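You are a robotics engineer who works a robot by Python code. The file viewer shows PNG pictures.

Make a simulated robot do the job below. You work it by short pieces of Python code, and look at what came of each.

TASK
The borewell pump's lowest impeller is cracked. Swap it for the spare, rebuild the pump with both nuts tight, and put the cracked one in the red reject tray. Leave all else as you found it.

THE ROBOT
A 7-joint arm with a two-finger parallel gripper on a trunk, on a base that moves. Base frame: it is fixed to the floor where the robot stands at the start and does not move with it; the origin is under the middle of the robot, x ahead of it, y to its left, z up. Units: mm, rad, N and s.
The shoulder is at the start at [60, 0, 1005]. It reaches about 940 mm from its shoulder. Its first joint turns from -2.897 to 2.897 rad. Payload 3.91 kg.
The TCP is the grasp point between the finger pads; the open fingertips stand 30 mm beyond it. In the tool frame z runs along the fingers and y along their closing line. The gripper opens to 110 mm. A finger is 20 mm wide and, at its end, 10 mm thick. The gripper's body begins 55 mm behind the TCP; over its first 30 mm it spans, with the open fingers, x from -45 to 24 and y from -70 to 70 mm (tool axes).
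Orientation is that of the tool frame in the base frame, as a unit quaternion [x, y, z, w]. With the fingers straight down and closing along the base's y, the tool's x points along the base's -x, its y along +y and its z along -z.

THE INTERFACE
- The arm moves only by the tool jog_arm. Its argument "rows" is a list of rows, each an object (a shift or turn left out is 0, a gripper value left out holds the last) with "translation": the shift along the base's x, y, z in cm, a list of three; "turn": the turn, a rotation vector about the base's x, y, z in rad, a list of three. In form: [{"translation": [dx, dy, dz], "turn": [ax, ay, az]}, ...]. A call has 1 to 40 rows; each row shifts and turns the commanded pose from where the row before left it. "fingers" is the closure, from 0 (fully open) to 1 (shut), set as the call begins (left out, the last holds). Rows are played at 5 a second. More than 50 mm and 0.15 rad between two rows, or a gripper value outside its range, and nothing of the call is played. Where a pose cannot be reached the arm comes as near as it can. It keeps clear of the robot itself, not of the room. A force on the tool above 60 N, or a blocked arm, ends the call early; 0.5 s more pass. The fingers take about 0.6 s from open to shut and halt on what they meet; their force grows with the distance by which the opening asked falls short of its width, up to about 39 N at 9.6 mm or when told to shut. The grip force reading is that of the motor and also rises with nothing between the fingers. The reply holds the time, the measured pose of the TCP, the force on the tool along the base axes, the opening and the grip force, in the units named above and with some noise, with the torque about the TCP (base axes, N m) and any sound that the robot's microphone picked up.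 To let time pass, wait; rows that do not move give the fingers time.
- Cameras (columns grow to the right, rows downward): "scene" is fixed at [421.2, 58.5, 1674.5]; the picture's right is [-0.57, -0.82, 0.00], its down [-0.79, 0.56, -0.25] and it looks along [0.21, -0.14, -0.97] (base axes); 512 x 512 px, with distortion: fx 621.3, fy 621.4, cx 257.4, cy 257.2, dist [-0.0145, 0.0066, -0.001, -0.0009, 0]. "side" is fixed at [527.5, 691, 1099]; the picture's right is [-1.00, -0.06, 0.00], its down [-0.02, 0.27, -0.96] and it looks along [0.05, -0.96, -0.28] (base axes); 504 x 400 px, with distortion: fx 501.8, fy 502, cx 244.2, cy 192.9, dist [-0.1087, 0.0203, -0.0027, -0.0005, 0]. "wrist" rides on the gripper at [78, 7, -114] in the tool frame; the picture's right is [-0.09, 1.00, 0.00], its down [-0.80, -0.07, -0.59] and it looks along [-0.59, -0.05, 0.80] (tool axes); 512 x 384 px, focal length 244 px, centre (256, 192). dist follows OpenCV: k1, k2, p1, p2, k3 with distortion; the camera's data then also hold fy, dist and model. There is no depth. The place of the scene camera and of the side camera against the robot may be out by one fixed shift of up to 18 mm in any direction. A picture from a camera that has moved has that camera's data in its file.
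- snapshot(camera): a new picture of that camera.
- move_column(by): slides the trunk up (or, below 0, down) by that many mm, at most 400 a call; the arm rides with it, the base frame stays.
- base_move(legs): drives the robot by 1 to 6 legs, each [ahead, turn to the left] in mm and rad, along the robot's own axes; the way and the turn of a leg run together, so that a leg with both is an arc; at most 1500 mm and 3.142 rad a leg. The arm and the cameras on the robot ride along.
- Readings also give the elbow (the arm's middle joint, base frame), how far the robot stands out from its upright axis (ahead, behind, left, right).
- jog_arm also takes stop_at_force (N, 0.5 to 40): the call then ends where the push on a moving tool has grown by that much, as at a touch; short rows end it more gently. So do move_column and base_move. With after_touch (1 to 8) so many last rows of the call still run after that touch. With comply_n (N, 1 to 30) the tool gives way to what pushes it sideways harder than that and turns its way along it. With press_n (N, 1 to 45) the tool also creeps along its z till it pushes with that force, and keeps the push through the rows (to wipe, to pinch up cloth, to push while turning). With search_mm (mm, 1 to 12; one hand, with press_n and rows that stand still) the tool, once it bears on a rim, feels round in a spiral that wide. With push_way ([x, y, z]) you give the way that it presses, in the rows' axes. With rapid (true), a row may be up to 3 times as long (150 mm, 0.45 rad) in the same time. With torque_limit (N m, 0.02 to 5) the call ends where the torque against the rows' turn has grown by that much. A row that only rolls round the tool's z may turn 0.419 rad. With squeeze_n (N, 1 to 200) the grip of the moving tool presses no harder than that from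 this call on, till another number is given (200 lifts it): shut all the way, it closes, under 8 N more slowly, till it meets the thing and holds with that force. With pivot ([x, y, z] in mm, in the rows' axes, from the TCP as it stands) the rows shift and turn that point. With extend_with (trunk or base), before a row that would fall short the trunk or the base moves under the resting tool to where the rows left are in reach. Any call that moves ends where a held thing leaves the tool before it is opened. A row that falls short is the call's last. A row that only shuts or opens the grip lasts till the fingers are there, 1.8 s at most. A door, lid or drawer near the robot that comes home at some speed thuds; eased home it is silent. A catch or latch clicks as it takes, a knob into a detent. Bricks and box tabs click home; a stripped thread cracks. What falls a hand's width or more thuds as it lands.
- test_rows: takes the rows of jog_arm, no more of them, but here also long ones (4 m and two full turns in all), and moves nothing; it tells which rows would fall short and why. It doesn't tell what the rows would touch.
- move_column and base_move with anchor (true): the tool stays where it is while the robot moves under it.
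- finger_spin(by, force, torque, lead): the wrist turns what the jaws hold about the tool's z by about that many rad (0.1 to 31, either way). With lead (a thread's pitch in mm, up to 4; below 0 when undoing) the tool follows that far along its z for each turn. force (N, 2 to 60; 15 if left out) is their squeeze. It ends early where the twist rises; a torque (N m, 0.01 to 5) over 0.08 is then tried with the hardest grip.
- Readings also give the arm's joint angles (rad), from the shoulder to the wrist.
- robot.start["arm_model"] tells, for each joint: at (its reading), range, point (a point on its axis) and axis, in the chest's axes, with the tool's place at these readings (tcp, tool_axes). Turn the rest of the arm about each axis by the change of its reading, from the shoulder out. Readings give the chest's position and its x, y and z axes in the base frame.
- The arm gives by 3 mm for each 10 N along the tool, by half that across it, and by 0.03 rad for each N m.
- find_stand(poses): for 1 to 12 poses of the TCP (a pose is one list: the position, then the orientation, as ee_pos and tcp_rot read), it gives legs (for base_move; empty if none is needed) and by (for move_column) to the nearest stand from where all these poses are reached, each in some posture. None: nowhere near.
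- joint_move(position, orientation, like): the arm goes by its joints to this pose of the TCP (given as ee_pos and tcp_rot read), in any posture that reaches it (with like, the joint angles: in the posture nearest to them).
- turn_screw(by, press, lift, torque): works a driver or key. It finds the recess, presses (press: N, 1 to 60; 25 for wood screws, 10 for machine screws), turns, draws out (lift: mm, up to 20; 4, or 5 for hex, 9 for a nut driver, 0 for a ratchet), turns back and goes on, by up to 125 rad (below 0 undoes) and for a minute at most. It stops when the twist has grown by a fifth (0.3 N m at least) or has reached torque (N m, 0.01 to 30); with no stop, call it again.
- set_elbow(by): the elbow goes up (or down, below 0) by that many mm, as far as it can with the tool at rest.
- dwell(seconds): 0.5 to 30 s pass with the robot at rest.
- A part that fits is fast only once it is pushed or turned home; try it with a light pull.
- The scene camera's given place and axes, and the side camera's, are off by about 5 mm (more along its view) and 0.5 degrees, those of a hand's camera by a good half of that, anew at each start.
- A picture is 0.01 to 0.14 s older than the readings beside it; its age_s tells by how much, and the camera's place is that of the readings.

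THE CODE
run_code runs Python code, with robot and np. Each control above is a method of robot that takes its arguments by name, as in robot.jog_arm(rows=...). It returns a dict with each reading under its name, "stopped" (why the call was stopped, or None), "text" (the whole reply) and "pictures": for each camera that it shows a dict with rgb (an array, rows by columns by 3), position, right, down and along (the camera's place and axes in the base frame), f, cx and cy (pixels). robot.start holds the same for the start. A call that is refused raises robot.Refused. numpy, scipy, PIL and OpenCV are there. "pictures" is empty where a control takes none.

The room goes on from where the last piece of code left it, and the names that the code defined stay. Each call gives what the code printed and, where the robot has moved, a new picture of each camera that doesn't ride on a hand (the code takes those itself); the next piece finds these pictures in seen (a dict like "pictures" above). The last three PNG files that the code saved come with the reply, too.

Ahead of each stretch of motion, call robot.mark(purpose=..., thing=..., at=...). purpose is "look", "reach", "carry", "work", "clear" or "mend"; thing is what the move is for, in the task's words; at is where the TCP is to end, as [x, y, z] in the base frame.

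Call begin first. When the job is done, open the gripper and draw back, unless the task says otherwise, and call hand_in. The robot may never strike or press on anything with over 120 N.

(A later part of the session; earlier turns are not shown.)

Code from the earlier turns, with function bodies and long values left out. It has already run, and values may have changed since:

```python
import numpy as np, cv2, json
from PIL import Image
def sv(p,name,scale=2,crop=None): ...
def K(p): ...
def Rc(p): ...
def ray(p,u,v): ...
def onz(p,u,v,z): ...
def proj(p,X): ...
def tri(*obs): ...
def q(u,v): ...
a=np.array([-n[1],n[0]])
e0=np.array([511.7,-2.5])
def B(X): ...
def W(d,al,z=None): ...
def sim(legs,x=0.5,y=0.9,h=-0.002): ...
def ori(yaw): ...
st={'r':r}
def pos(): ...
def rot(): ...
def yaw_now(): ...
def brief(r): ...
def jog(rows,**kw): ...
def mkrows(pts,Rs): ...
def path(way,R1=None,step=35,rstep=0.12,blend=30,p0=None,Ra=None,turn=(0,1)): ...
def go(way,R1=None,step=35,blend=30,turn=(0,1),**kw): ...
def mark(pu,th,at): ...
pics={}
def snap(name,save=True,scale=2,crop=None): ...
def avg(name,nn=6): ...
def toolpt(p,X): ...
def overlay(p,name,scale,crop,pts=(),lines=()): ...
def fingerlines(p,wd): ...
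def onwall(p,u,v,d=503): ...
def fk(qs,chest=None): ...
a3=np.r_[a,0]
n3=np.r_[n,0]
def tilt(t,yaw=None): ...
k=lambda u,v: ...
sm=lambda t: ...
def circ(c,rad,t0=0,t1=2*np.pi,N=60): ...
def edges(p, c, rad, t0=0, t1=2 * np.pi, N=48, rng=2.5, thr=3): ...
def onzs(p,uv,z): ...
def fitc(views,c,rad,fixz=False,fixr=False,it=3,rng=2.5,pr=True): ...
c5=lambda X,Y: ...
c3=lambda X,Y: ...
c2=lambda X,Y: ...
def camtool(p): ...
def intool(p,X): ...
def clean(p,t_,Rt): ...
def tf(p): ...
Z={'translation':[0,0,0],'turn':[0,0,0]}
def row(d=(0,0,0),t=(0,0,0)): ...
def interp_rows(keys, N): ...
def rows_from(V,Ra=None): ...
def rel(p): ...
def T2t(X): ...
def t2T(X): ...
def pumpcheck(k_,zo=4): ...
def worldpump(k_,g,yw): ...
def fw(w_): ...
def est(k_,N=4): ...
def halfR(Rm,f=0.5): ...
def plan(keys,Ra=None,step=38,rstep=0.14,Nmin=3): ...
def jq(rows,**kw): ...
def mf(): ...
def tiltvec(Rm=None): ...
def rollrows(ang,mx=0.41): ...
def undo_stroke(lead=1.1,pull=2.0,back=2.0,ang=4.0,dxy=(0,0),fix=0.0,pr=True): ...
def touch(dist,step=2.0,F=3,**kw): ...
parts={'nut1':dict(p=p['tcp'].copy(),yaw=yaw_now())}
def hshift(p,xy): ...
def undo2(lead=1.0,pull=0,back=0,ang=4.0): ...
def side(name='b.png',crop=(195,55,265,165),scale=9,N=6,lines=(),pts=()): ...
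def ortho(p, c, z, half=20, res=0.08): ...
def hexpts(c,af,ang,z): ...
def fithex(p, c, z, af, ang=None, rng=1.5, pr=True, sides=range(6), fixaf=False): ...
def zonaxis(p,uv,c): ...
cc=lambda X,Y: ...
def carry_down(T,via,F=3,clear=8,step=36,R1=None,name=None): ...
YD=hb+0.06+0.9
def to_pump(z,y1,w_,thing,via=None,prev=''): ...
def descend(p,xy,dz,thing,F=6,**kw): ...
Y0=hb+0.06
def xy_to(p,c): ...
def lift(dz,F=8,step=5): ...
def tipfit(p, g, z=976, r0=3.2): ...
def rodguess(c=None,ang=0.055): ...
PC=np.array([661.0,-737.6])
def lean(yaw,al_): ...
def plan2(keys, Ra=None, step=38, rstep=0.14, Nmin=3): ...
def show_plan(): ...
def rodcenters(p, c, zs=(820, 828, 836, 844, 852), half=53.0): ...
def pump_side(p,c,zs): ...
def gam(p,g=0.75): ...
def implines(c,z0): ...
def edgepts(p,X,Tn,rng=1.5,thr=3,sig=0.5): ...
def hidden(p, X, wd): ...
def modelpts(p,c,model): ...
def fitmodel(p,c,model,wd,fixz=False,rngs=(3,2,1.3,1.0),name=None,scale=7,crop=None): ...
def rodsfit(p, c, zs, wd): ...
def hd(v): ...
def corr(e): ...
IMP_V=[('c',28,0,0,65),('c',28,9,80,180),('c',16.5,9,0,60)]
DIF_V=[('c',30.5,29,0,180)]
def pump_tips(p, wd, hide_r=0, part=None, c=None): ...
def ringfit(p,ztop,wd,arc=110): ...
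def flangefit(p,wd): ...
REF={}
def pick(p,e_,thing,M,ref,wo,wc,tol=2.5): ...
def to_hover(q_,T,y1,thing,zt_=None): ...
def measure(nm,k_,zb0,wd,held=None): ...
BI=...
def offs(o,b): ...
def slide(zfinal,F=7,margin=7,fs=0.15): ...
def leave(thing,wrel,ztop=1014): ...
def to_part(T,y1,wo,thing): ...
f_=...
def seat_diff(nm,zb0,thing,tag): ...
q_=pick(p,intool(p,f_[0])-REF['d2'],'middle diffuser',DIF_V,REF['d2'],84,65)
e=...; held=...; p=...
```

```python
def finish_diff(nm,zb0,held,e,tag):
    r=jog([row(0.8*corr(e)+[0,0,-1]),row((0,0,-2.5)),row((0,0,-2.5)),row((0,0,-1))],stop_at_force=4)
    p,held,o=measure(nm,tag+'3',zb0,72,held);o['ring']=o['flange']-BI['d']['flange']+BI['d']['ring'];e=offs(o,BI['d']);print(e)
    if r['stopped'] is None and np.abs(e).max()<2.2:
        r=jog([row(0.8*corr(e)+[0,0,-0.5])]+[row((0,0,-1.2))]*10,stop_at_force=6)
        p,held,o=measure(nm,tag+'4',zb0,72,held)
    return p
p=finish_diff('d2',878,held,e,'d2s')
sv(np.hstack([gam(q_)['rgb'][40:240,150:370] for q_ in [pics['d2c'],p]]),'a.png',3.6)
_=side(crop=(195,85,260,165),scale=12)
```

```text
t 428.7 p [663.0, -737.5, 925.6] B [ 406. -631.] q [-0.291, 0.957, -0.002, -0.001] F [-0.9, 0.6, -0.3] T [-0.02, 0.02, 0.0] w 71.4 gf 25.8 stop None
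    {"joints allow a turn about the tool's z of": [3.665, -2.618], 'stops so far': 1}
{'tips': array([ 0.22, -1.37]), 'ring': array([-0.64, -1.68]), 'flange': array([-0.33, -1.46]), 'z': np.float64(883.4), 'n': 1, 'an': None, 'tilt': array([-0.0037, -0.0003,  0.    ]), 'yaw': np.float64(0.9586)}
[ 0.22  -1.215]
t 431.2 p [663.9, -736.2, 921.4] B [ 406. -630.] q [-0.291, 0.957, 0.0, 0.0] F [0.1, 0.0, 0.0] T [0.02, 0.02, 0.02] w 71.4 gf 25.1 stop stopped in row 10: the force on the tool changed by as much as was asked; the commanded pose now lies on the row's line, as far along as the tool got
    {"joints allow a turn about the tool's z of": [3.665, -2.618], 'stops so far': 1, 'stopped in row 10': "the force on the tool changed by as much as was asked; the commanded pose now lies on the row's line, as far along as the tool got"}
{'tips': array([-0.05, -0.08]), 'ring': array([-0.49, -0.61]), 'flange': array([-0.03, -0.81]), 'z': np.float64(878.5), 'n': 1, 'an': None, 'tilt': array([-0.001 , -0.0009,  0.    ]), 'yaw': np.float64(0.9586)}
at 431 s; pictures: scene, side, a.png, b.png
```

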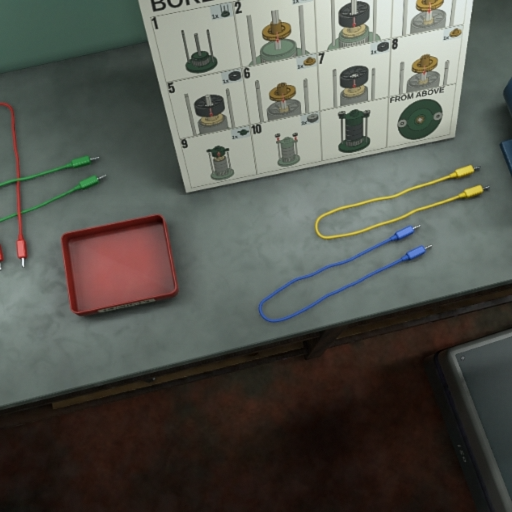

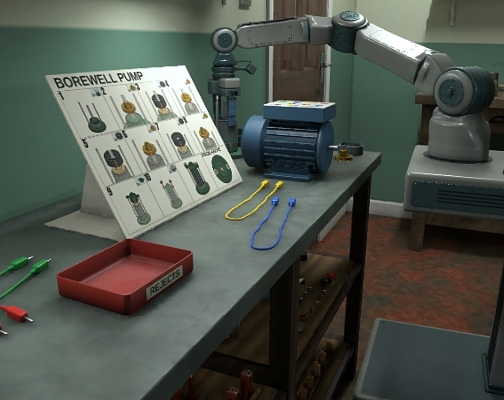

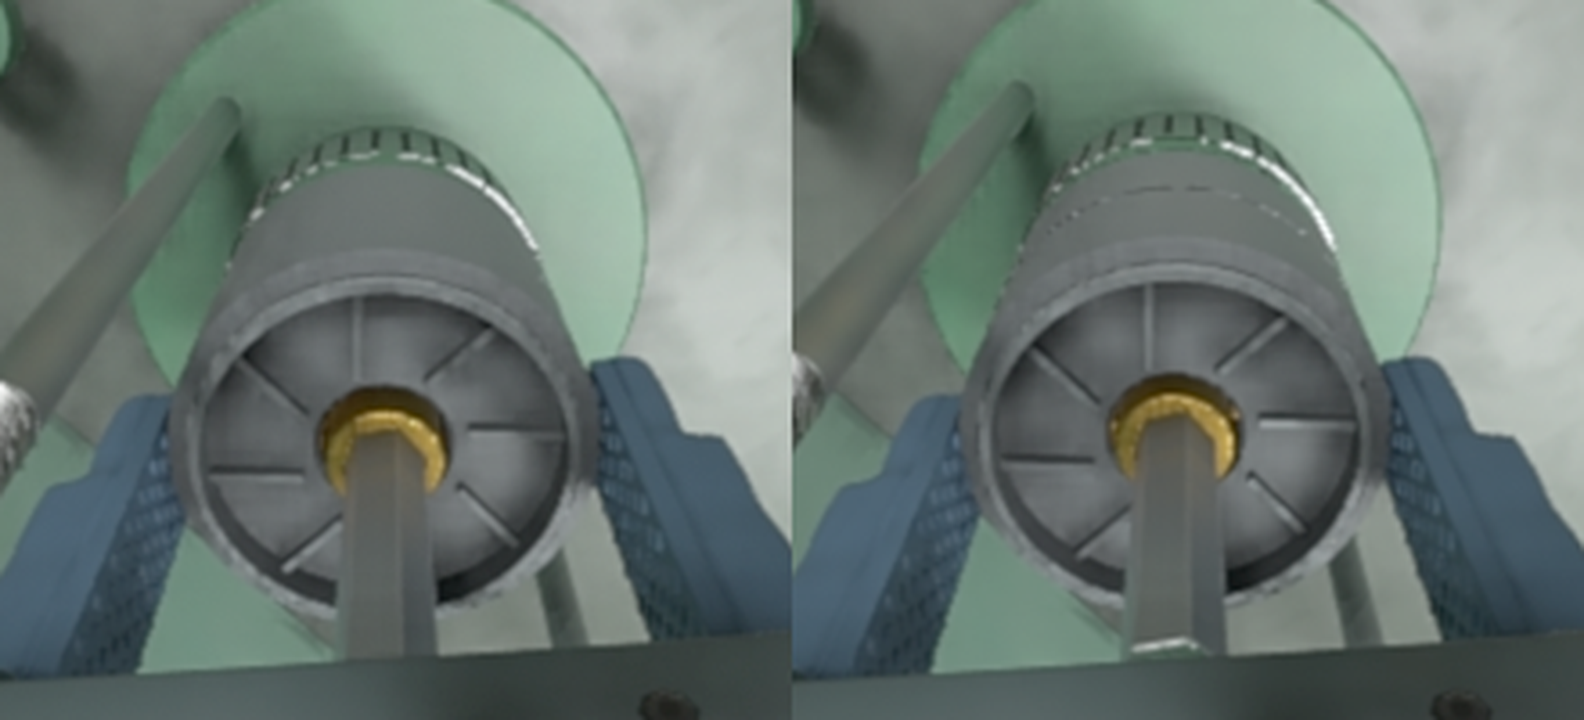

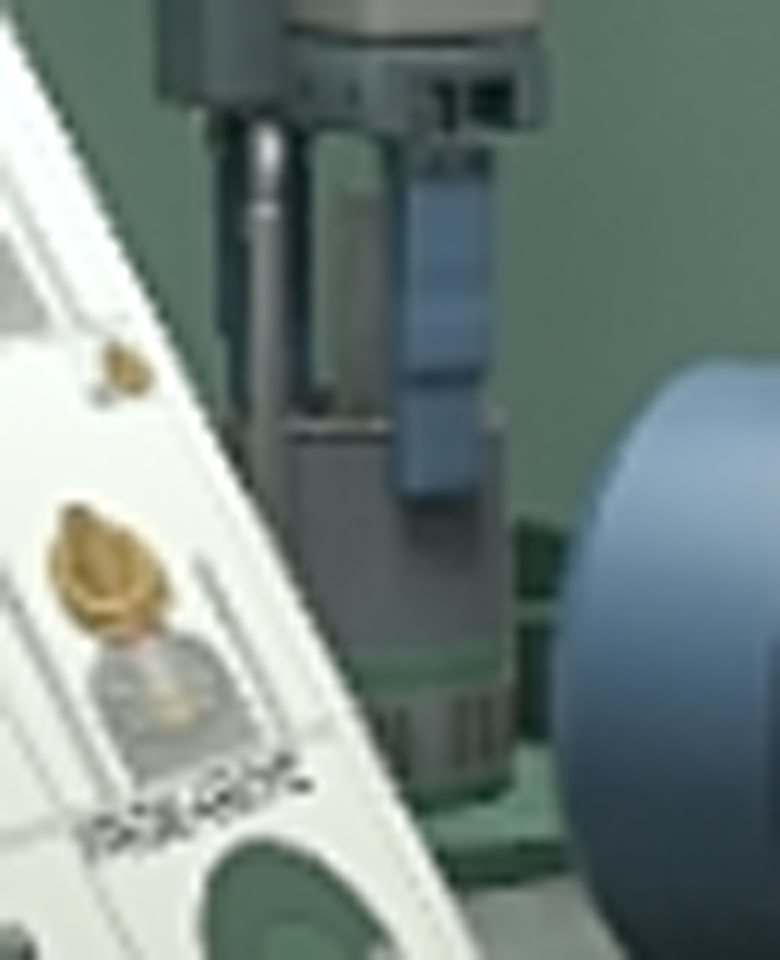

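```python
leave('middle diffuser',82,1018)
if to_part(parts['I3']['p']+[0,0,32],Y0,34,'third impeller'):
    p=est('i3f',6);g=parts['I3']['p']+ori(Y0).apply(REF['i3'])
    f_=fitmodel(p,g,IMP_V,34,name='A',scale=6,rngs=(4,3,2,1.3,1));e_=intool(p,f_[0])-REF['i3'];print(f_,g,e_,p['tcp'][2]-parts['I3']['p'][2])
    hx=fithex(p,f_[0],f_[0][2]+26,12.6,ang=0.03)
    Image.fromarray(st['A']).save('a.png')
```

```text
t 436.3 p [384.8, -730.5, 875.1] B [ 144. -725.] q [0.157, 0.988, 0.0, 0.0] F [0.5, -0.3, -0.3] T [-0.01, -0.03, 0.02] w 34.2 gf 0.0 stop None
    {"joints allow a turn about the tool's z of": [2.793, -3.84], 'stops so far': 1}
13 [-1.89, -0.752, -1.885, 2.236, -0.972, 0.906, 0.63] [ 0. -0.  0.]
(array([ 385.6919037, -729.2178462,  798.5981641]), 69, 0.16) [ 385.36019184 -728.62552803  798.13277139] [-0.09106315  0.63687075 31.92330752] 32.38865634337242
hex c [ 385.56 -729.06] ang deg 2.0 af 12.25 score 9.4
at 436 s; pictures: scene, side, a.png
```

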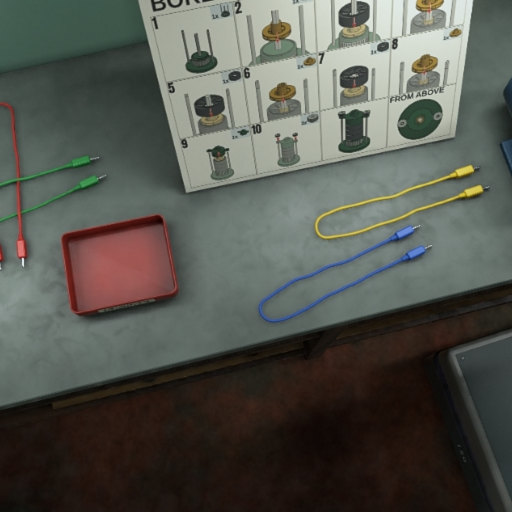

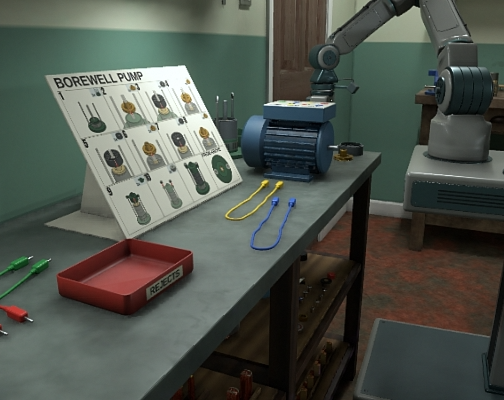

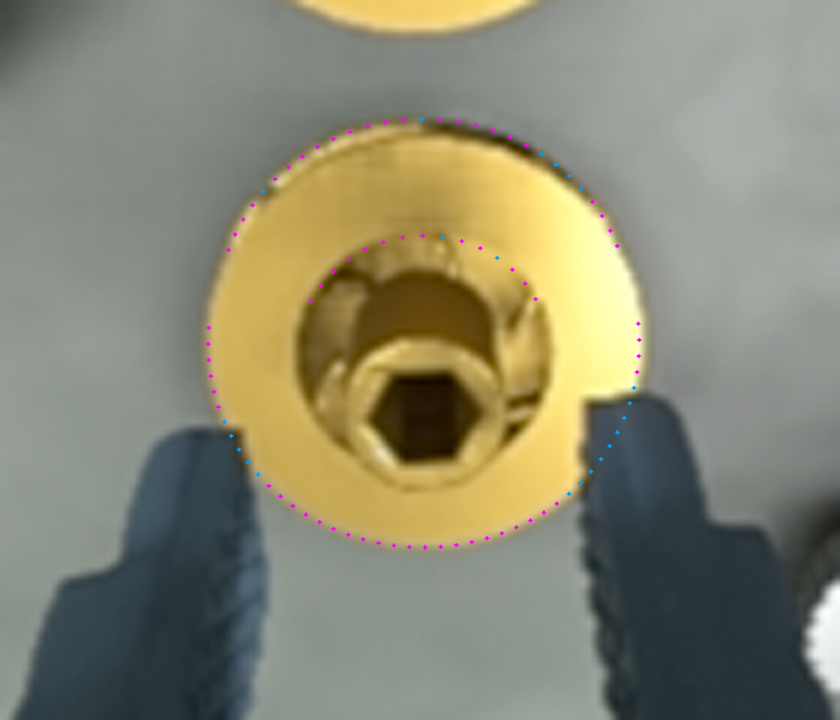

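```python
def start_imp(nm,zb0,thing,tag,zfinal):
    p,held,o=measure(nm,tag+'1',zb0,19.4);e=offs(o,BI[nm]);print(e)
    if np.abs(e).max()>5: return None
    mark('work',thing,[*PC,zfinal]);dz=961.5-o['z']
    r=jog([row(corr(e)*0.55+[0,0,dz/2],-0.4*tiltvec(p['R'])),row(corr(e)*0.3+[0,0,dz/2])],stop_at_force=4)
    p,held,o=measure(nm,tag+'2',zb0,19.4,held);e=offs(o,BI[nm]);print(e)
    if r['stopped'] is None and np.abs(e).max()<2.2:
        r=jog([row(0.85*corr(e)+[0,0,-0.8])]+[row((0,0,-1.5))]*8+[row((0,0,-3))]*2+[Z,Z],stop_at_force=6)
        p,_,o=measure(nm,tag+'3',zb0,19.4,held);print(offs(o,BI[nm]))
    return p,held,o
yg=yaw_now()
q_=pick(p,e_,'third impeller',IMP_V,REF['i3'],34,12)
if q_ is not None and to_hover(q_,pics['i3d']['tcp']+[0.5,-0.8,1.5],yaw_now()+np.radians(0.6),'third impeller'):
    out=start_imp('i3',904,'third impeller','i3s',947)
    if out: p,held,o=out;sv(p,'a.png',4,(150,40,370,230))
```

```text
t 437.9 p [384.2, -727.0, 843.8] B [ 142. -722.] q [0.157, 0.988, 0.0, -0.001] F [-0.8, 0.0, -0.4] T [-0.01, 0.01, 0.01] w 34.2 gf 0.2 stop None
    {"joints allow a turn about the tool's z of": [2.793, -3.84], 'stops so far': 1}
before grip [-0.61 -1.4  -0.07] (56, 0.22)
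t 439.1 p [384.3, -728.9, 842.0] B [ 143. -724.] q [0.157, 0.988, 0.0, -0.001] F [0.2, -0.7, 0.5] T [0.01, -0.03, -0.02] w 19.4 gf 27.6 stop None
    {'mean force': [-0.02, 0.16, -0.05], "joints allow a turn about the tool's z of": [2.793, -3.84], 'stops so far': 1}
t 443.4 p [660.2, -739.7, 1013.9] B [ 404. -634.] q [0.153, 0.988, 0.0, -0.001] F [-0.5, -0.1, -0.6] T [0.02, -0.01, 0.02] w 19.4 gf 27.2 stop None
    {"joints allow a turn about the tool's z of": [2.793, -3.491], 'stops so far': 1}
[-2.623, -0.995, -1.986, 1.059, -0.874, 1.545, 0.393] [ 0.     0.002 -0.   ]
held [-1.57  0.21 45.51] vs [-0.66  0.14 45.12] (57, 0.2)
{'tips': array([ 0.68, -2.39]), 'ring': array([ 0.69, -3.13]), 'flange': array([-0.1 , -2.76]), 'z': np.float64(968.7), 'n': 2, 'an': np.float64(0.04341527761780023), 'tilt': array([ 0.0003,  0.0013, -0.    ]), 'yaw': np.float64(0.061)}
[ 0.4375 -2.78  ]
t 444.3 p [661.0, -736.4, 1005.5] B [ 403. -631.] q [0.152, 0.988, 0.001, -0.001] F [0.3, -1.2, -0.6] T [0.02, -0.02, 0.0] w 19.4 gf 27.5 stop None
    {"joints allow a turn about the tool's z of": [2.793, -3.491], 'stops so far': 1}
{'tips': array([0.49, 0.48]), 'ring': array([ 0.66, -0.39]), 'flange': array([-0.16, -0.16]), 'z': np.float64(960.8), 'n': 2, 'an': np.float64(0.04667516970634361), 'tilt': array([ 0.0012,  0.0013, -0.    ]), 'yaw': np.float64(0.063)}
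[ 0.32 -0.01]
t 447.0 p [661.5, -737.3, 986.2] B [ 404. -632.] q [0.152, 0.988, 0.001, -0.002] F [0.1, 0.2, -1.1] T [0.02, 0.01, 0.0] w 19.4 gf 27.7 stop None
    {'mean force': [0.07, 0.44, -1.05], "joints allow a turn about the tool's z of": [2.793, -3.491], 'stops so far': 1}
{'tips': array([-0.05,  0.26]), 'ring': array([ 0.16, -0.55]), 'flange': array([-0.63, -0.4 ]), 'z': np.float64(941.6), 'n': 2, 'an': np.float64(0.04636183125746429), 'tilt': array([ 0.0021,  0.0017, -0.    ]), 'yaw': np.float64(0.0629)}
[-0.1925 -0.22  ]
at 447 s; pictures: scene, side, a.png
```

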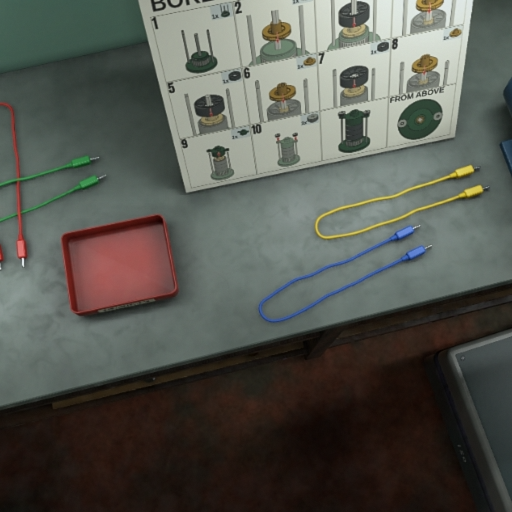

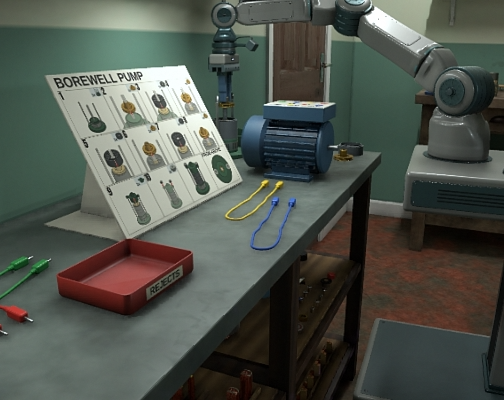

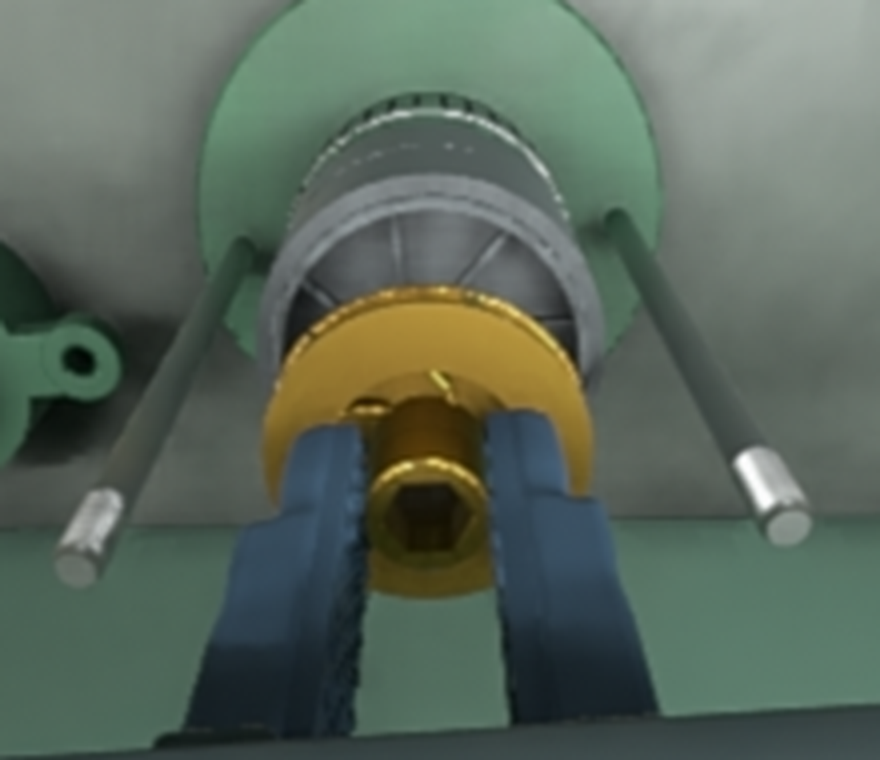

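```python
r=slide(947)
p=est('i3s4',4);X=toolpt(p,held);print(X,hd(X-ringfit(p,904,19.4)))
sv(np.hstack([pics[k_]['rgb'][40:230,150:370] for k_ in ['i3c','i3s4']]),'b.png',3.6)
if r['stopped'] and abs(X[2]-902.1)<1.6:
    leave('third impeller',34)
    if to_part(parts['D3']['p']+[0,0,32],YD,84,'top diffuser'):
        p=est('d3f',6);g=parts['D3']['p']+ori(YD).apply(REF['d3'])
        f_=fitmodel(p,g,DIF_V,84,name='A',scale=4,crop=(146,40,366,230),rngs=(4,3,2,1.3,1));e_=intool(p,f_[0])-REF['d3'];print(f_,g,e_,p['tcp'][2]-parts['D3']['p'][2])
        Image.fromarray(st['A']).save('a.png')
```

```text
t 449.0 p [660.9, -737.0, 955.4] B [ 404. -632.] q [0.153, 0.988, -0.002, 0.002] F [0.1, -0.4, -0.9] T [0.02, 0.02, 0.01] w 19.4 gf 27.4 stop None
    {"joints allow a turn about the tool's z of": [2.793, -3.491], 'stops so far': 1}
t 451.3 p [660.6, -736.8, 948.2] B [ 403. -631.] q [0.153, 0.988, -0.001, 0.002] F [-0.1, -0.8, 1.1] T [0.03, 0.01, 0.0] w 19.4 gf 27.6 stop stopped in row 9: the force on the tool changed by as much as was asked; the commanded pose now lies on the row's line, as far along as the tool got
    {"joints allow a turn about the tool's z of": [2.793, -3.491], 'stops so far': 1, 'stopped in row 9': "the force on the tool changed by as much as was asked; the commanded pose now lies on the row's line, as far along as the tool got"}
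[ 662.5662489  -737.18415426  902.33689928] [ 0.51 -0.24]
t 457.3 p [289.8, -777.4, 870.9] B [  72. -803.] q [-0.292, 0.956, 0.0, 0.001] F [-0.6, -0.2, 0.7] T [0.02, 0.01, 0.01] w 84.5 gf 0.0 stop None
    {"joints allow a turn about the tool's z of": [4.014, -2.793], 'stops so far': 1}
19 [-1.478, -0.984, -1.655, 2.367, -1.187, 1.108, -0.326] [ 0.001 -0.002  0.   ]
(array([ 289.71774056, -777.70046781,  800.1466896 ]), 90, 0.1) [ 290.52585819 -776.84231213  800.18159243] [ 2.51583836e-01 -1.17151000e-03  3.24065712e+01] 32.37293364121035
at 457 s; pictures: scene, side, b.png, a.png
```

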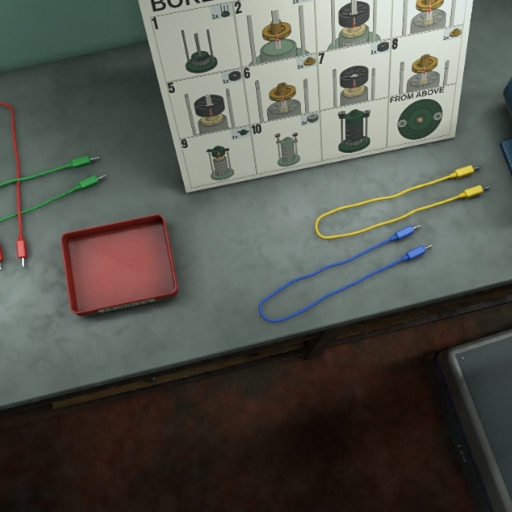

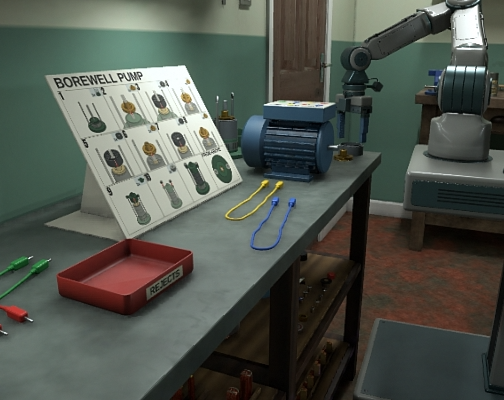

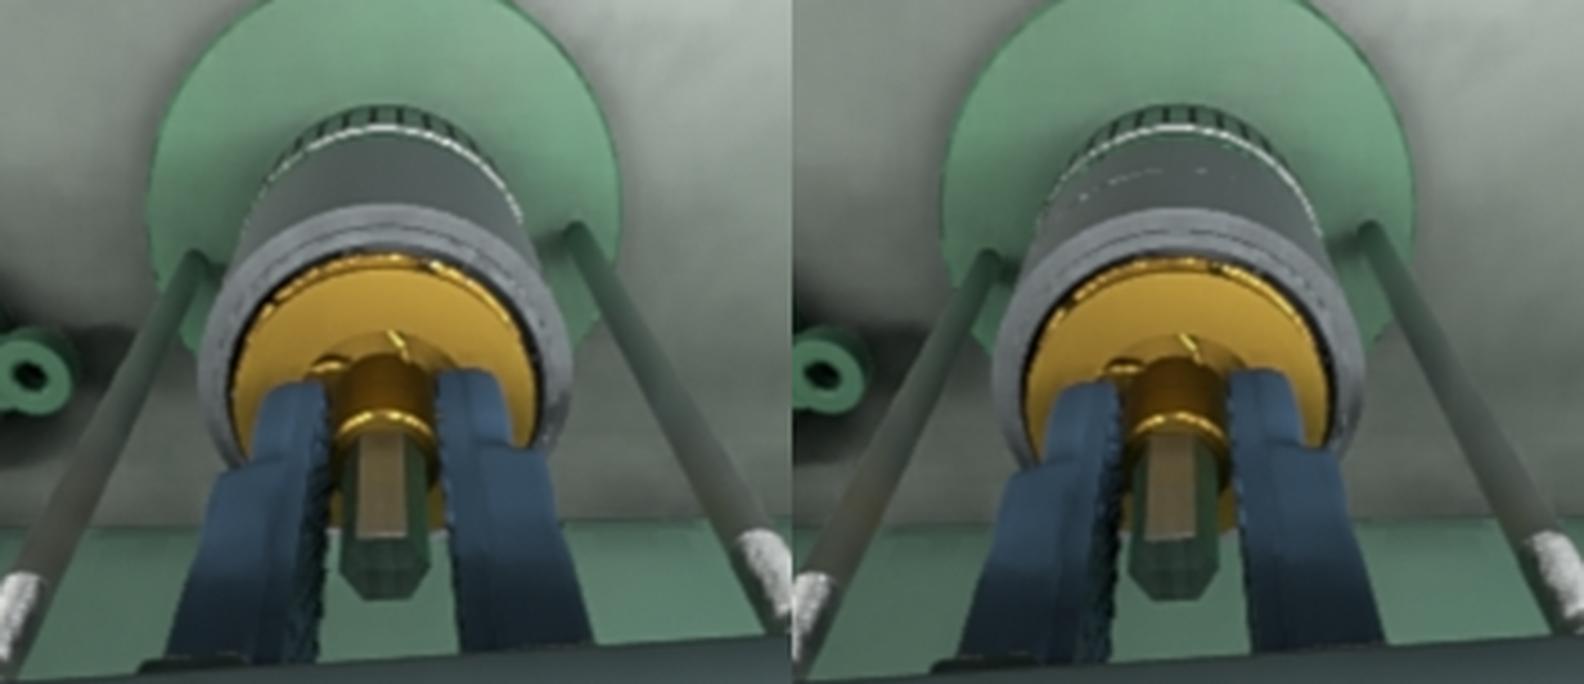

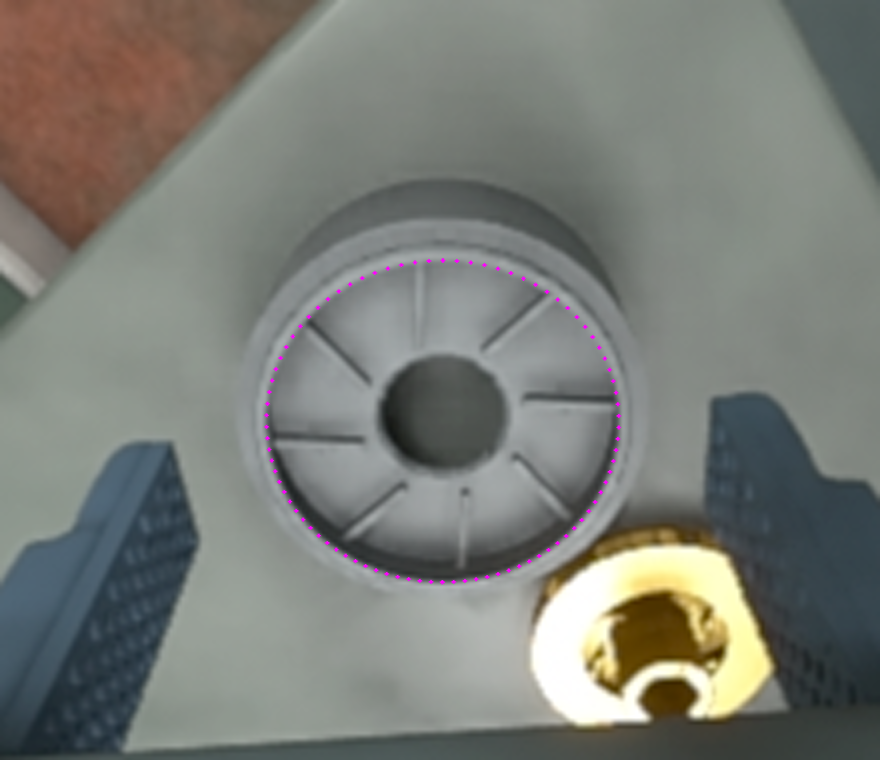

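```python
q_=pick(p,e_,'top diffuser',DIF_V,REF['d3'],84,65)
if q_ is not None and to_hover(q_,pics['d3d']['tcp']+[1.2,0.5,2],YD,'top diffuser'):
    out=seat_diff('d3',904,'top diffuser','d3s')
    if out:
        p,held,e,r=out
        if r['stopped'] is None and np.abs(e).max()<3: p=finish_diff('d3',904,held,e,'d3s')
        sv(np.hstack([gam(q2)['rgb'][40:240,150:370] for q2 in [pics['d3c'],p]]),'a.png',3.6)
```

```text
t 459.0 p [291.1, -777.0, 838.7] B [  73. -802.] q [-0.292, 0.956, 0.0, 0.001] F [-0.6, -0.7, -0.7] T [-0.03, 0.01, 0.01] w 84.5 gf 0.1 stop None
    {"joints allow a turn about the tool's z of": [3.84, -2.793], 'stops so far': 1}
before grip [1.1 0.8 0.8] (90, 0.09)
t 460.2 p [291.0, -777.2, 838.4] B [  73. -802.] q [-0.292, 0.956, 0.0, 0.001] F [-0.5, 0.2, -0.4] T [0.03, -0.01, 0.04] w 71.7 gf 25.2 stop None
    {'mean force': [-0.14, -0.04, -0.11], "joints allow a turn about the tool's z of": [3.84, -2.793], 'stops so far': 1}
t 465.5 p [660.0, -737.1, 1011.9] B [ 403. -632.] q [-0.292, 0.956, 0.0, 0.001] F [-0.4, -0.1, -0.3] T [-0.03, 0.03, 0.0] w 71.7 gf 25.1 stop None
    {"joints allow a turn about the tool's z of": [3.665, -2.618], 'stops so far': 1}
[-2.599, -1.047, -1.857, 1.059, -0.983, 1.6, -0.464] [ 0.001 -0.002  0.   ]
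held [ 0.97  0.16 39.64] vs [ 0.21  0.16 39.33] (90, 0.1)
{'tips': array([-2.38, -1.06]), 'ring': array([-1.91, -1.17]), 'flange': array([-1.91, -1.44]), 'z': np.float64(972.6), 'n': 1, 'an': None, 'tilt': array([ 0.0009, -0.0028,  0.    ]), 'yaw': np.float64(0.9611)}
[-2.0575 -1.1075]
t 468.4 p [664.3, -737.3, 955.7] B [ 407. -631.] q [-0.292, 0.956, 0.0, 0.001] F [0.1, -0.9, -0.1] T [0.01, -0.02, 0.01] w 71.7 gf 25.5 stop None
    {"joints allow a turn about the tool's z of": [3.665, -2.618], 'stops so far': 1}
{'tips': array([2.11, 0.68]), 'ring': array([0.76, 0.45]), 'flange': array([0.92, 0.71]), 'z': np.float64(916.1), 'n': 1, 'an': None, 'tilt': array([ 0.0019, -0.0028,  0.    ]), 'yaw': np.float64(0.9611)}
[1.79  0.895]
t 469.6 p [663.5, -737.0, 950.5] B [ 406. -631.] q [-0.292, 0.956, 0.0, 0.001] F [1.1, -0.6, -0.5] T [-0.05, -0.01, 0.02] w 71.7 gf 25.4 stop None
    {"joints allow a turn about the tool's z of": [3.665, -2.618], 'stops so far': 1}
{'tips': array([-0.02,  0.07]), 'ring': array([-0.86, -0.34]), 'flange': array([-0.8 , -0.94]), 'z': np.float64(911.2), 'n': 1, 'an': None, 'tilt': array([ 0.0008, -0.0029,  0.    ]), 'yaw': np.float64(0.9611)}
[-0.135 -0.235]
t 472.2 p [662.5, -736.3, 942.9] B [ 405. -630.] q [-0.292, 0.956, 0.0, 0.001] F [0.4, 0.5, 1.0] T [0.03, 0.0, 0.0] w 71.7 gf 25.2 stop stopped in row 10: the force on the tool changed by as much as was asked; the commanded pose now lies on the row's line, as far along as the tool got
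    {"joints allow a turn about the tool's z of": [3.665, -2.618], 'stops so far': 1, 'stopped in row 10': "the force on the tool changed by as much as was asked; the commanded pose now lies on the row's line, as far along as the tool got"}
{'tips': array([0.17, 0.46]), 'ring': array([0.16, 0.2 ]), 'flange': array([-0.77,  0.14]), 'z': np.float64(903.8), 'n': 1, 'an': None, 'tilt': array([ 0.0016, -0.0037,  0.    ]), 'yaw': np.float64(0.9611)}
at 472 s; pictures: scene, side, a.png
```

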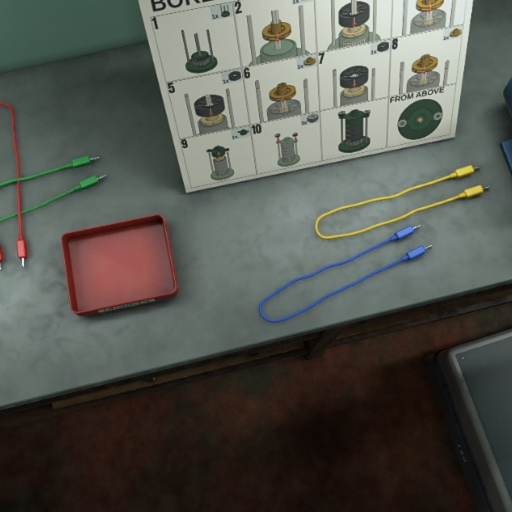

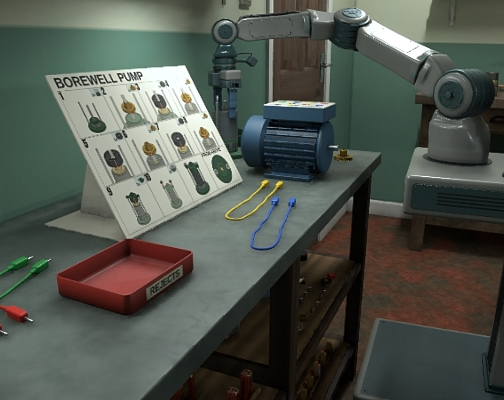

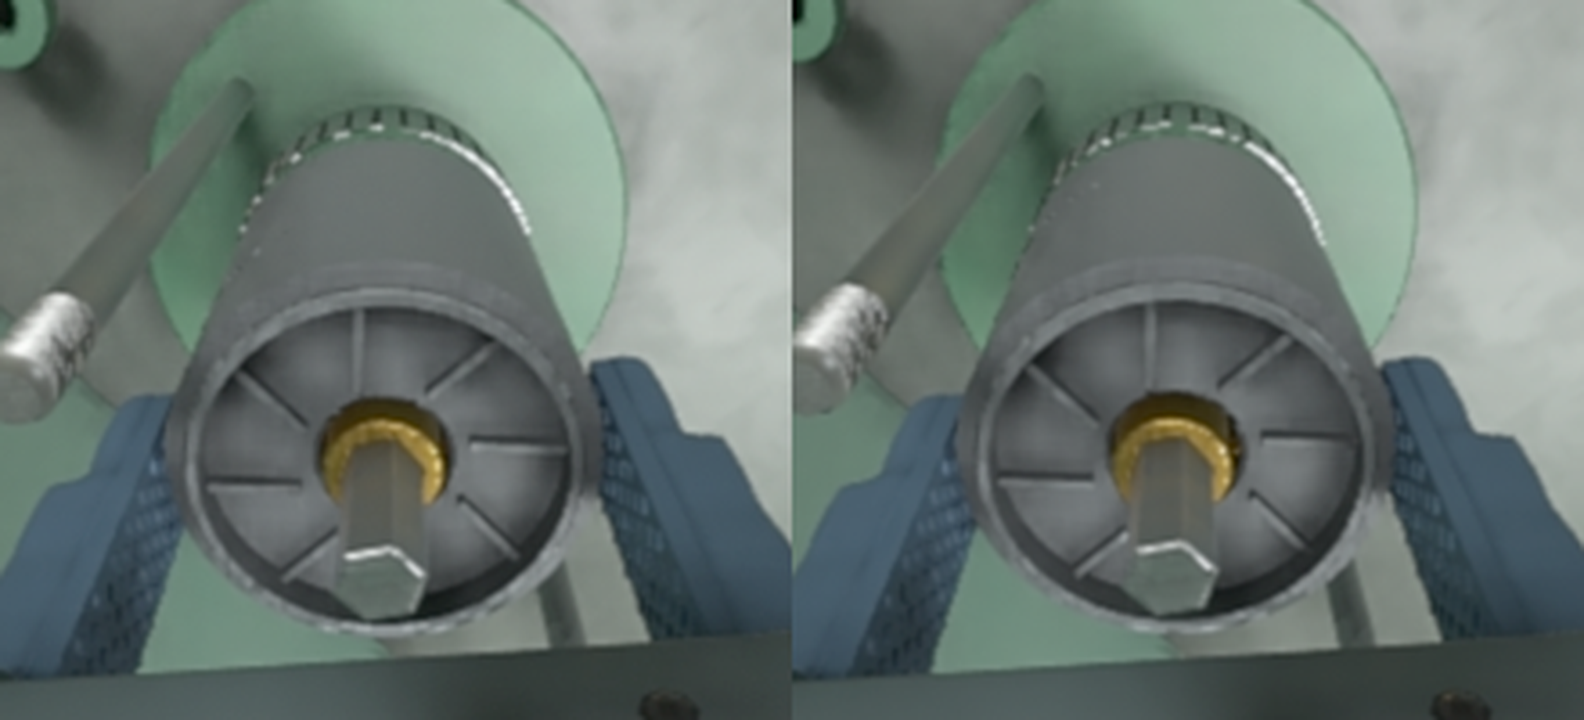

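```python
leave('top diffuser',82,1018)
if to_part(parts['I4']['p']+[0,0,32],Y0,34,'top impeller'):
    p=est('i4f',6);g=parts['I4']['p']+ori(Y0).apply(REF['i4'])
    f_=fitmodel(p,g,IMP_V,34,name='A',scale=6,rngs=(4,3,2,1.3,1));e_=intool(p,f_[0])-REF['i4'];print(f_,g,e_,p['tcp'][2]-parts['I4']['p'][2])
    hx=fithex(p,f_[0],f_[0][2]+26,12.6,ang=0.03)
    Image.fromarray(st['A']).save('a.png')
```

```text
t 478.0 p [320.9, -704.1, 873.4] B [  75. -723.] q [0.152, 0.988, 0.003, 0.0] F [-0.6, -0.2, 0.0] T [0.01, -0.01, -0.03] w 34.1 gf 0.1 stop None
    {"joints allow a turn about the tool's z of": [2.967, -4.014], 'stops so far': 1}
17 [-1.698, -0.628, -1.784, 2.436, -0.922, 0.799, 0.597] [ 0.006 -0.001  0.   ]
(array([ 322.51902949, -703.43802884,  799.32125404]), 69, 0.2) [ 322.14252447 -702.23637275  797.25594012] [ 0.21710483 -0.04589216 31.25448961] 33.320148031811414
hex c [ 322.41 -703.27] ang deg 2.8 af 12.29 score 9.9
at 478 s; pictures: scene, side, a.png
```

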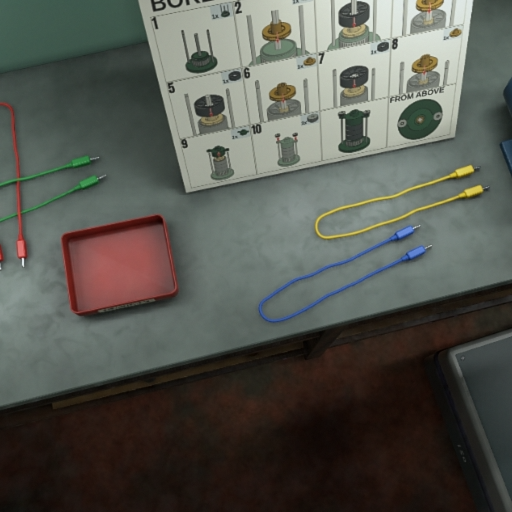

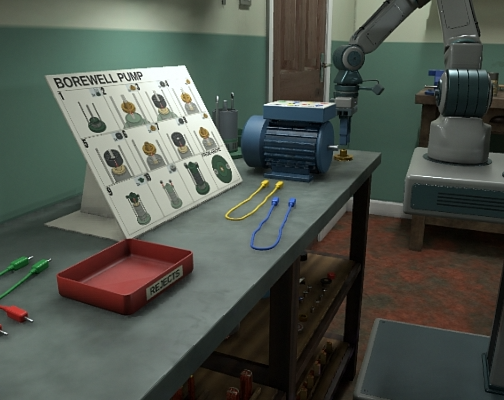

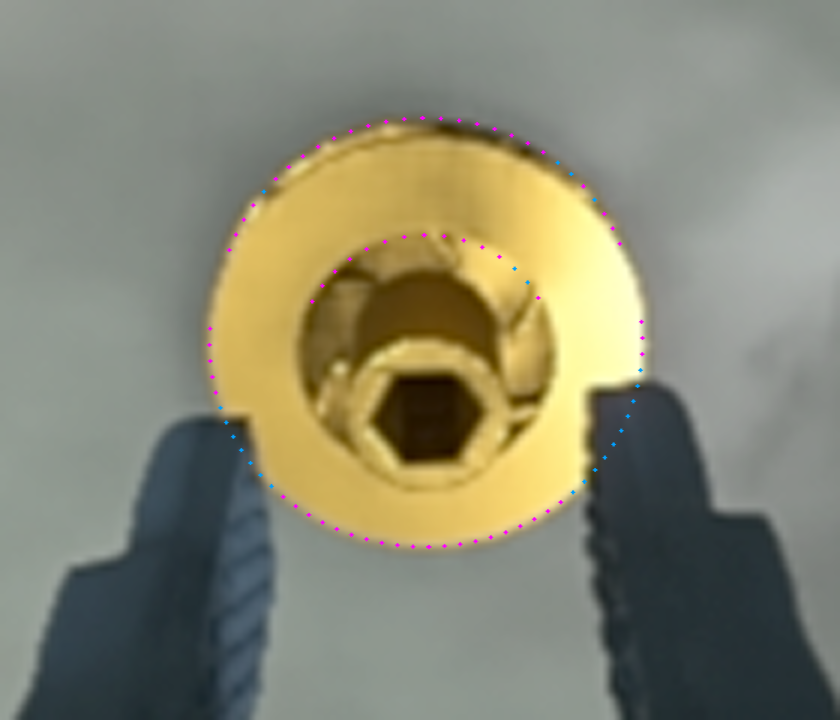

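```python
import inspect
print(pos(), yaw_now(), Y0, e_)
print(parts.keys())
for k,v in parts.items(): print(k,{kk:(np.round(vv,2) if isinstance(vv,(np.ndarray,list,float)) else type(vv)) for kk,vv in v.items()})
print(list(pics.keys()))
```

```text
[ 320.9 -704.1  873.4] -0.3053013640519417 -0.30825072334378056 [ 0.21710483 -0.04589216 31.25448961]
dict_keys(['nut1', 'nut2', 'cap', 'I4', 'D3', 'I3', 'D2', 'I2', 'D1', 'I1'])
nut1 {'p': array([ 509.37, -702.93,  835.61]), 'yaw': np.float64(1.63)}
nut2 {'p': array([ 447.35, -680.44,  832.51]), 'yaw': np.float64(1.63)}
cap {'p': array([ 634.07, -890.23,  867.3 ]), 'yaw': np.float64(-0.31)}
I4 {'grip': array([ 660.45, -736.2 ,  972.23]), 'gyaw': np.float64(-0.31), 'p': array([ 320.38, -701.93,  841.33]), 'yaw': np.float64(-0.31)}
D3 {'grip': array([ 660.8 , -737.8 ,  943.53]), 'gyaw': np.float64(0.59), 'p': array([ 290.79, -776.86,  839.51]), 'yaw': np.float64(0.59)}
I3 {'grip': array([ 661.62, -736.99,  947.23]), 'gyaw': np.float64(-0.31), 'p': array([ 384.69, -728.56,  843.25]), 'yaw': np.float64(-0.31)}
D2 {'grip': array([ 662.22, -737.9 ,  919.63]), 'gyaw': np.float64(0.59), 'p': array([ 382.29, -818.35,  842.25]), 'yaw': np.float64(0.59)}
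I2 {'grip': array([ 660.02, -737.95,  919.15]), 'gyaw': np.float64(0.59), 'p': array([ 450.26, -754.37,  841.99]), 'yaw': np.float64(0.59)}
D1 {'grip': array([ 645.5 , -731.58,  884.31]), 'axis': array([ 662.82, -737.66]), 'p': array([ 526.08, -875.25,  831.69]), 'R': <class 'scipy.spatial.transform._rotation.Rotation'>}
I1 {'grip': array([ 645.84, -731.85,  891.91]), 'axis': array([ 662.74, -737.21]), 'p': array([ 459.06, -842.05,  840.24]), 'R': <class 'scipy.spatial.transform._rotation.Rotation'>, 'c': array([ 475.28, -847.5 ])}
['w1', 'w2', 'w3', 'w4', 'w5', 'w6', 'n0', 'n1', 'm1', 'm2', 'm3', 'm4', 'm5', 'm6', 'm7', 'k1', 'k2', 'k3', 'k4', 'k5', 'k6', 'k7_0', 'k7_1', 'k8', 'k9', 'k10', 'k11', 'k12', 'l1', 'l2', 'l3_0', 'l3_1', 'l3_2', 'l3_3', 'l4_0', 'l4_1', 'l5', 'l6', 'c1', 'c2', 'c3', 'c4', 'c5', 'c6', 'i4a', 'i4b', 'i4c', 'i4d', 'i4e', 'tmp', 'd3a', 'd3b', 'd3c', 'd3d', 'd3e', 'i3a', 'i3b', 'i3c', 'i3d', 'i3e', 'd2a', 'd2b', 'd2c', 'd2d', 'd2e', 'i2a', 'i2b', 'i2c', 'i2d', 'i2e', 'd1a', 'd1b', 'd1c', 'd1d', 'd1e', 'd1f', 'i1a', 'i1b', 'i1c', 'i1d', 'i1e', 's1', 's2', 's3', 's4', 's5', 's6', 's7', 'd1g', 'd1h', 'd1i', 'd1j', 'd1k', 'd1l', 'd1m', 'i2f', 'i2g', 'i2h', 'i2i', 'i2j', 'top_middle diffuser', 'd2f', 'd2s1', 'd2s2', 'd2s3', 'd2s4', 'top_third impeller', 'i3f', 'i3s1', 'i3s2', 'i3s3', 'i3s4', 'top_top diffuser', 'd3f', 'd3s1', 'd3s2', 'd3s3', 'd3s4', 'top_top impeller', 'i4f']
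at 478 s; pictures: none, as the robot has not moved
```

```python
q_=pick(p,e_,'top impeller',IMP_V,REF['i4'],34,12)
to_hover(q_,pics['i4d']['tcp']+np.array([0.5,0,1.5]),yaw_now(),'top impeller')
print(pos(), pics['i4d']['tcp'])
p,held,o=start_imp('i4',930,'top impeller','i4s',972)
print(pos(),held,o)
```

```text
Traceback (most recent call last):
  File "code55", line 8, in descend
    return jog([row(d+[0,0,dz*w_[0]],-0.6*tv)]+[row((0,0,dz*x)) for x in w_[1:]],stop_at_force=F,**kw)
  File "code7", line 15, in jog
    r=robot.jog_arm(rows=rows,**kw); st['r']=r; brief(r); return r
                                                ~~~~~^^^
  File "code7", line 10, in brief
    print('t',r['t'],'p',r['ee_pos'],'B',B(r['ee_pos']),'q',r['tcp_rot'],'F',r['ft_force'],'T',r['ft_torque'],'w',r['gripper_width'],'gf',r['finger_force'],'stop',r['stopped'])
                                         ~^^^^^^^^^^^^^
  File "code4", line 7, in B
    def B(X): X=np.array(X)[:2]-e0; return np.array([X@n,X@a]).round()
                                                     ~^~
numpy._core._exceptions._UFuncNoLoopError: ufunc 'matmul' did not contain a loop with signature matching types (dtype('float64'), dtype('<U7')) -> None
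at 480 s; pictures: scene, side
```

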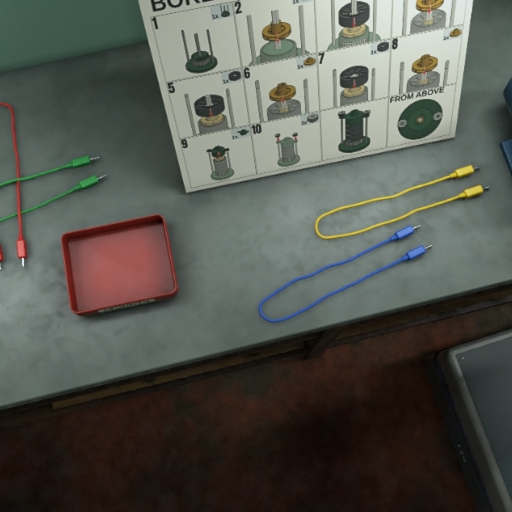

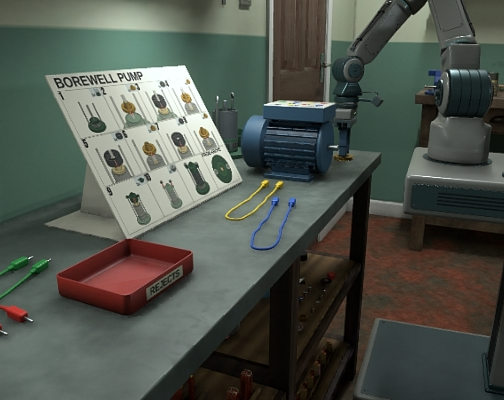

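```python
n=np.array(n3[:2])
import types,dis
def _names(co):
    s=set()
    for i_ in dis.get_instructions(co):
        if i_.opname=='LOAD_GLOBAL': s.add(i_.argval)
    for c_ in co.co_consts:
        if isinstance(c_,types.CodeType): s|=_names(c_)
    return s
for _k,_v in list(globals().items()):
    if isinstance(_v,types.FunctionType):
        _s=_names(_v.__code__)&{'n','f','k','v','e','a','p','o'}
        if _s: print(_k,_s)
print(a,a3,n,n3,e0)
brief(st['r'])
dis.dis(pick)
```

```text
B {'n', 'a'}
W {'n', 'a'}
sim {'n'}
onwall {'n'}
fitc {'n', 'a'}
[0.35998398 0.93295848] [0.35998398 0.93295848 0.        ] [ 0.93295848 -0.35998398] [ 0.93295848 -0.35998398  0.        ] [511.7  -2.5]
t 479.7 p [321.2, -703.0, 842.5] B [  74. -722.] q [0.152, 0.988, 0.002, 0.0] F [0.4, 0.1, 0.5] T [0.04, 0.01, 0.02] w 34.1 gf 0.1 stop None
    {"joints allow a turn about the tool's z of": [2.793, -4.014], 'stops so far': 1}
  2           RESUME                   0

  3           LOAD_GLOBAL              1 (descend + NULL)
              LOAD_FAST_LOAD_FAST      1 (p, e_)
              LOAD_CONST               0 (None)
              LOAD_CONST               1 (2)
              BINARY_SLICE
              LOAD_FAST                1 (e_)
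              LOAD_CONST               1 (2)
              BINARY_SUBSCR
              UNARY_NEGATIVE
              LOAD_FAST                2 (thing)
              LOAD_CONST               2 (5)
              LOAD_CONST               3 (('F',))
              CALL_KW                  5
              STORE_FAST               8 (r)

  4           LOAD_FAST                8 (r)
              LOAD_CONST               4 ('stopped')
              BINARY_SUBSCR
              TO_BOOL
              POP_JUMP_IF_FALSE        1 (to L1)
              RETURN_CONST             0 (None)

  5   L1:     LOAD_GLOBAL              3 (est + NULL)
              LOAD_CONST               5 ('tmp')
              LOAD_CONST               6 (4)
              CALL                     2
              STORE_FAST               9 (q_)
              LOAD_GLOBAL              5 (fitmodel + NULL)
              LOAD_FAST                9 (q_)
              LOAD_GLOBAL              7 (toolpt + NULL)
              LOAD_FAST_LOAD_FAST    148 (q_, ref)
              CALL                     2
              LOAD_FAST_LOAD_FAST     53 (M, wo)
              CALL                     4
              STORE_FAST              10 (f_)
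              LOAD_GLOBAL              9 (intool + NULL)
              LOAD_FAST_LOAD_FAST    154 (q_, f_)
              LOAD_CONST               7 (0)
              BINARY_SUBSCR
              CALL                     2
              LOAD_FAST                4 (ref)
              BINARY_OP               10 (-)
              STORE_FAST              11 (e2)
              LOAD_GLOBAL             11 (print + NULL)
              LOAD_CONST               8 ('before grip')
              LOAD_FAST               11 (e2)
              LOAD_ATTR               13 (round + NULL|self)
              LOAD_CONST               1 (2)
              CALL                     1
              LOAD_FAST               10 (f_)
              LOAD_CONST               9 (1)
              LOAD_CONST               0 (None)
              BINARY_SLICE
              CALL                     3
              POP_TOP

  6           LOAD_GLOBAL             14 (np)
              LOAD_ATTR               17 (abs + NULL|self)
              LOAD_FAST               11 (e2)
              LOAD_CONST               0 (None)
              LOAD_CONST               1 (2)
              BINARY_SLICE
              CALL                     1
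              LOAD_ATTR               19 (max + NULL|self)
              CALL                     0
              LOAD_FAST                7 (tol)
              COMPARE_OP             148 (bool(>))
              POP_JUMP_IF_FALSE        1 (to L2)
              RETURN_CONST             0 (None)

  7   L2:     LOAD_GLOBAL             21 (jog + NULL)
              LOAD_GLOBAL             23 (row + NULL)
              LOAD_GLOBAL             25 (hshift + NULL)
              LOAD_FAST                9 (q_)
              LOAD_CONST               7 (0)
              LOAD_CONST              10 (0.7)
              LOAD_FAST               11 (e2)
              LOAD_CONST               9 (1)
              BINARY_SUBSCR
              BINARY_OP                5 (*)
              BUILD_TUPLE              2
              CALL                     2
              CALL                     1
              LOAD_GLOBAL             26 (Z)
              LOAD_GLOBAL             26 (Z)
              LOAD_GLOBAL             26 (Z)
              BUILD_LIST               4
              LOAD_GLOBAL             29 (fw + NULL)
              LOAD_FAST                6 (wc)
              CALL                     1
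              LOAD_CONST              11 (('fingers',))
              CALL_KW                  2
              POP_TOP
              LOAD_FAST                9 (q_)
              RETURN_VALUE
at 480 s; pictures: none, as the robot has not moved
```

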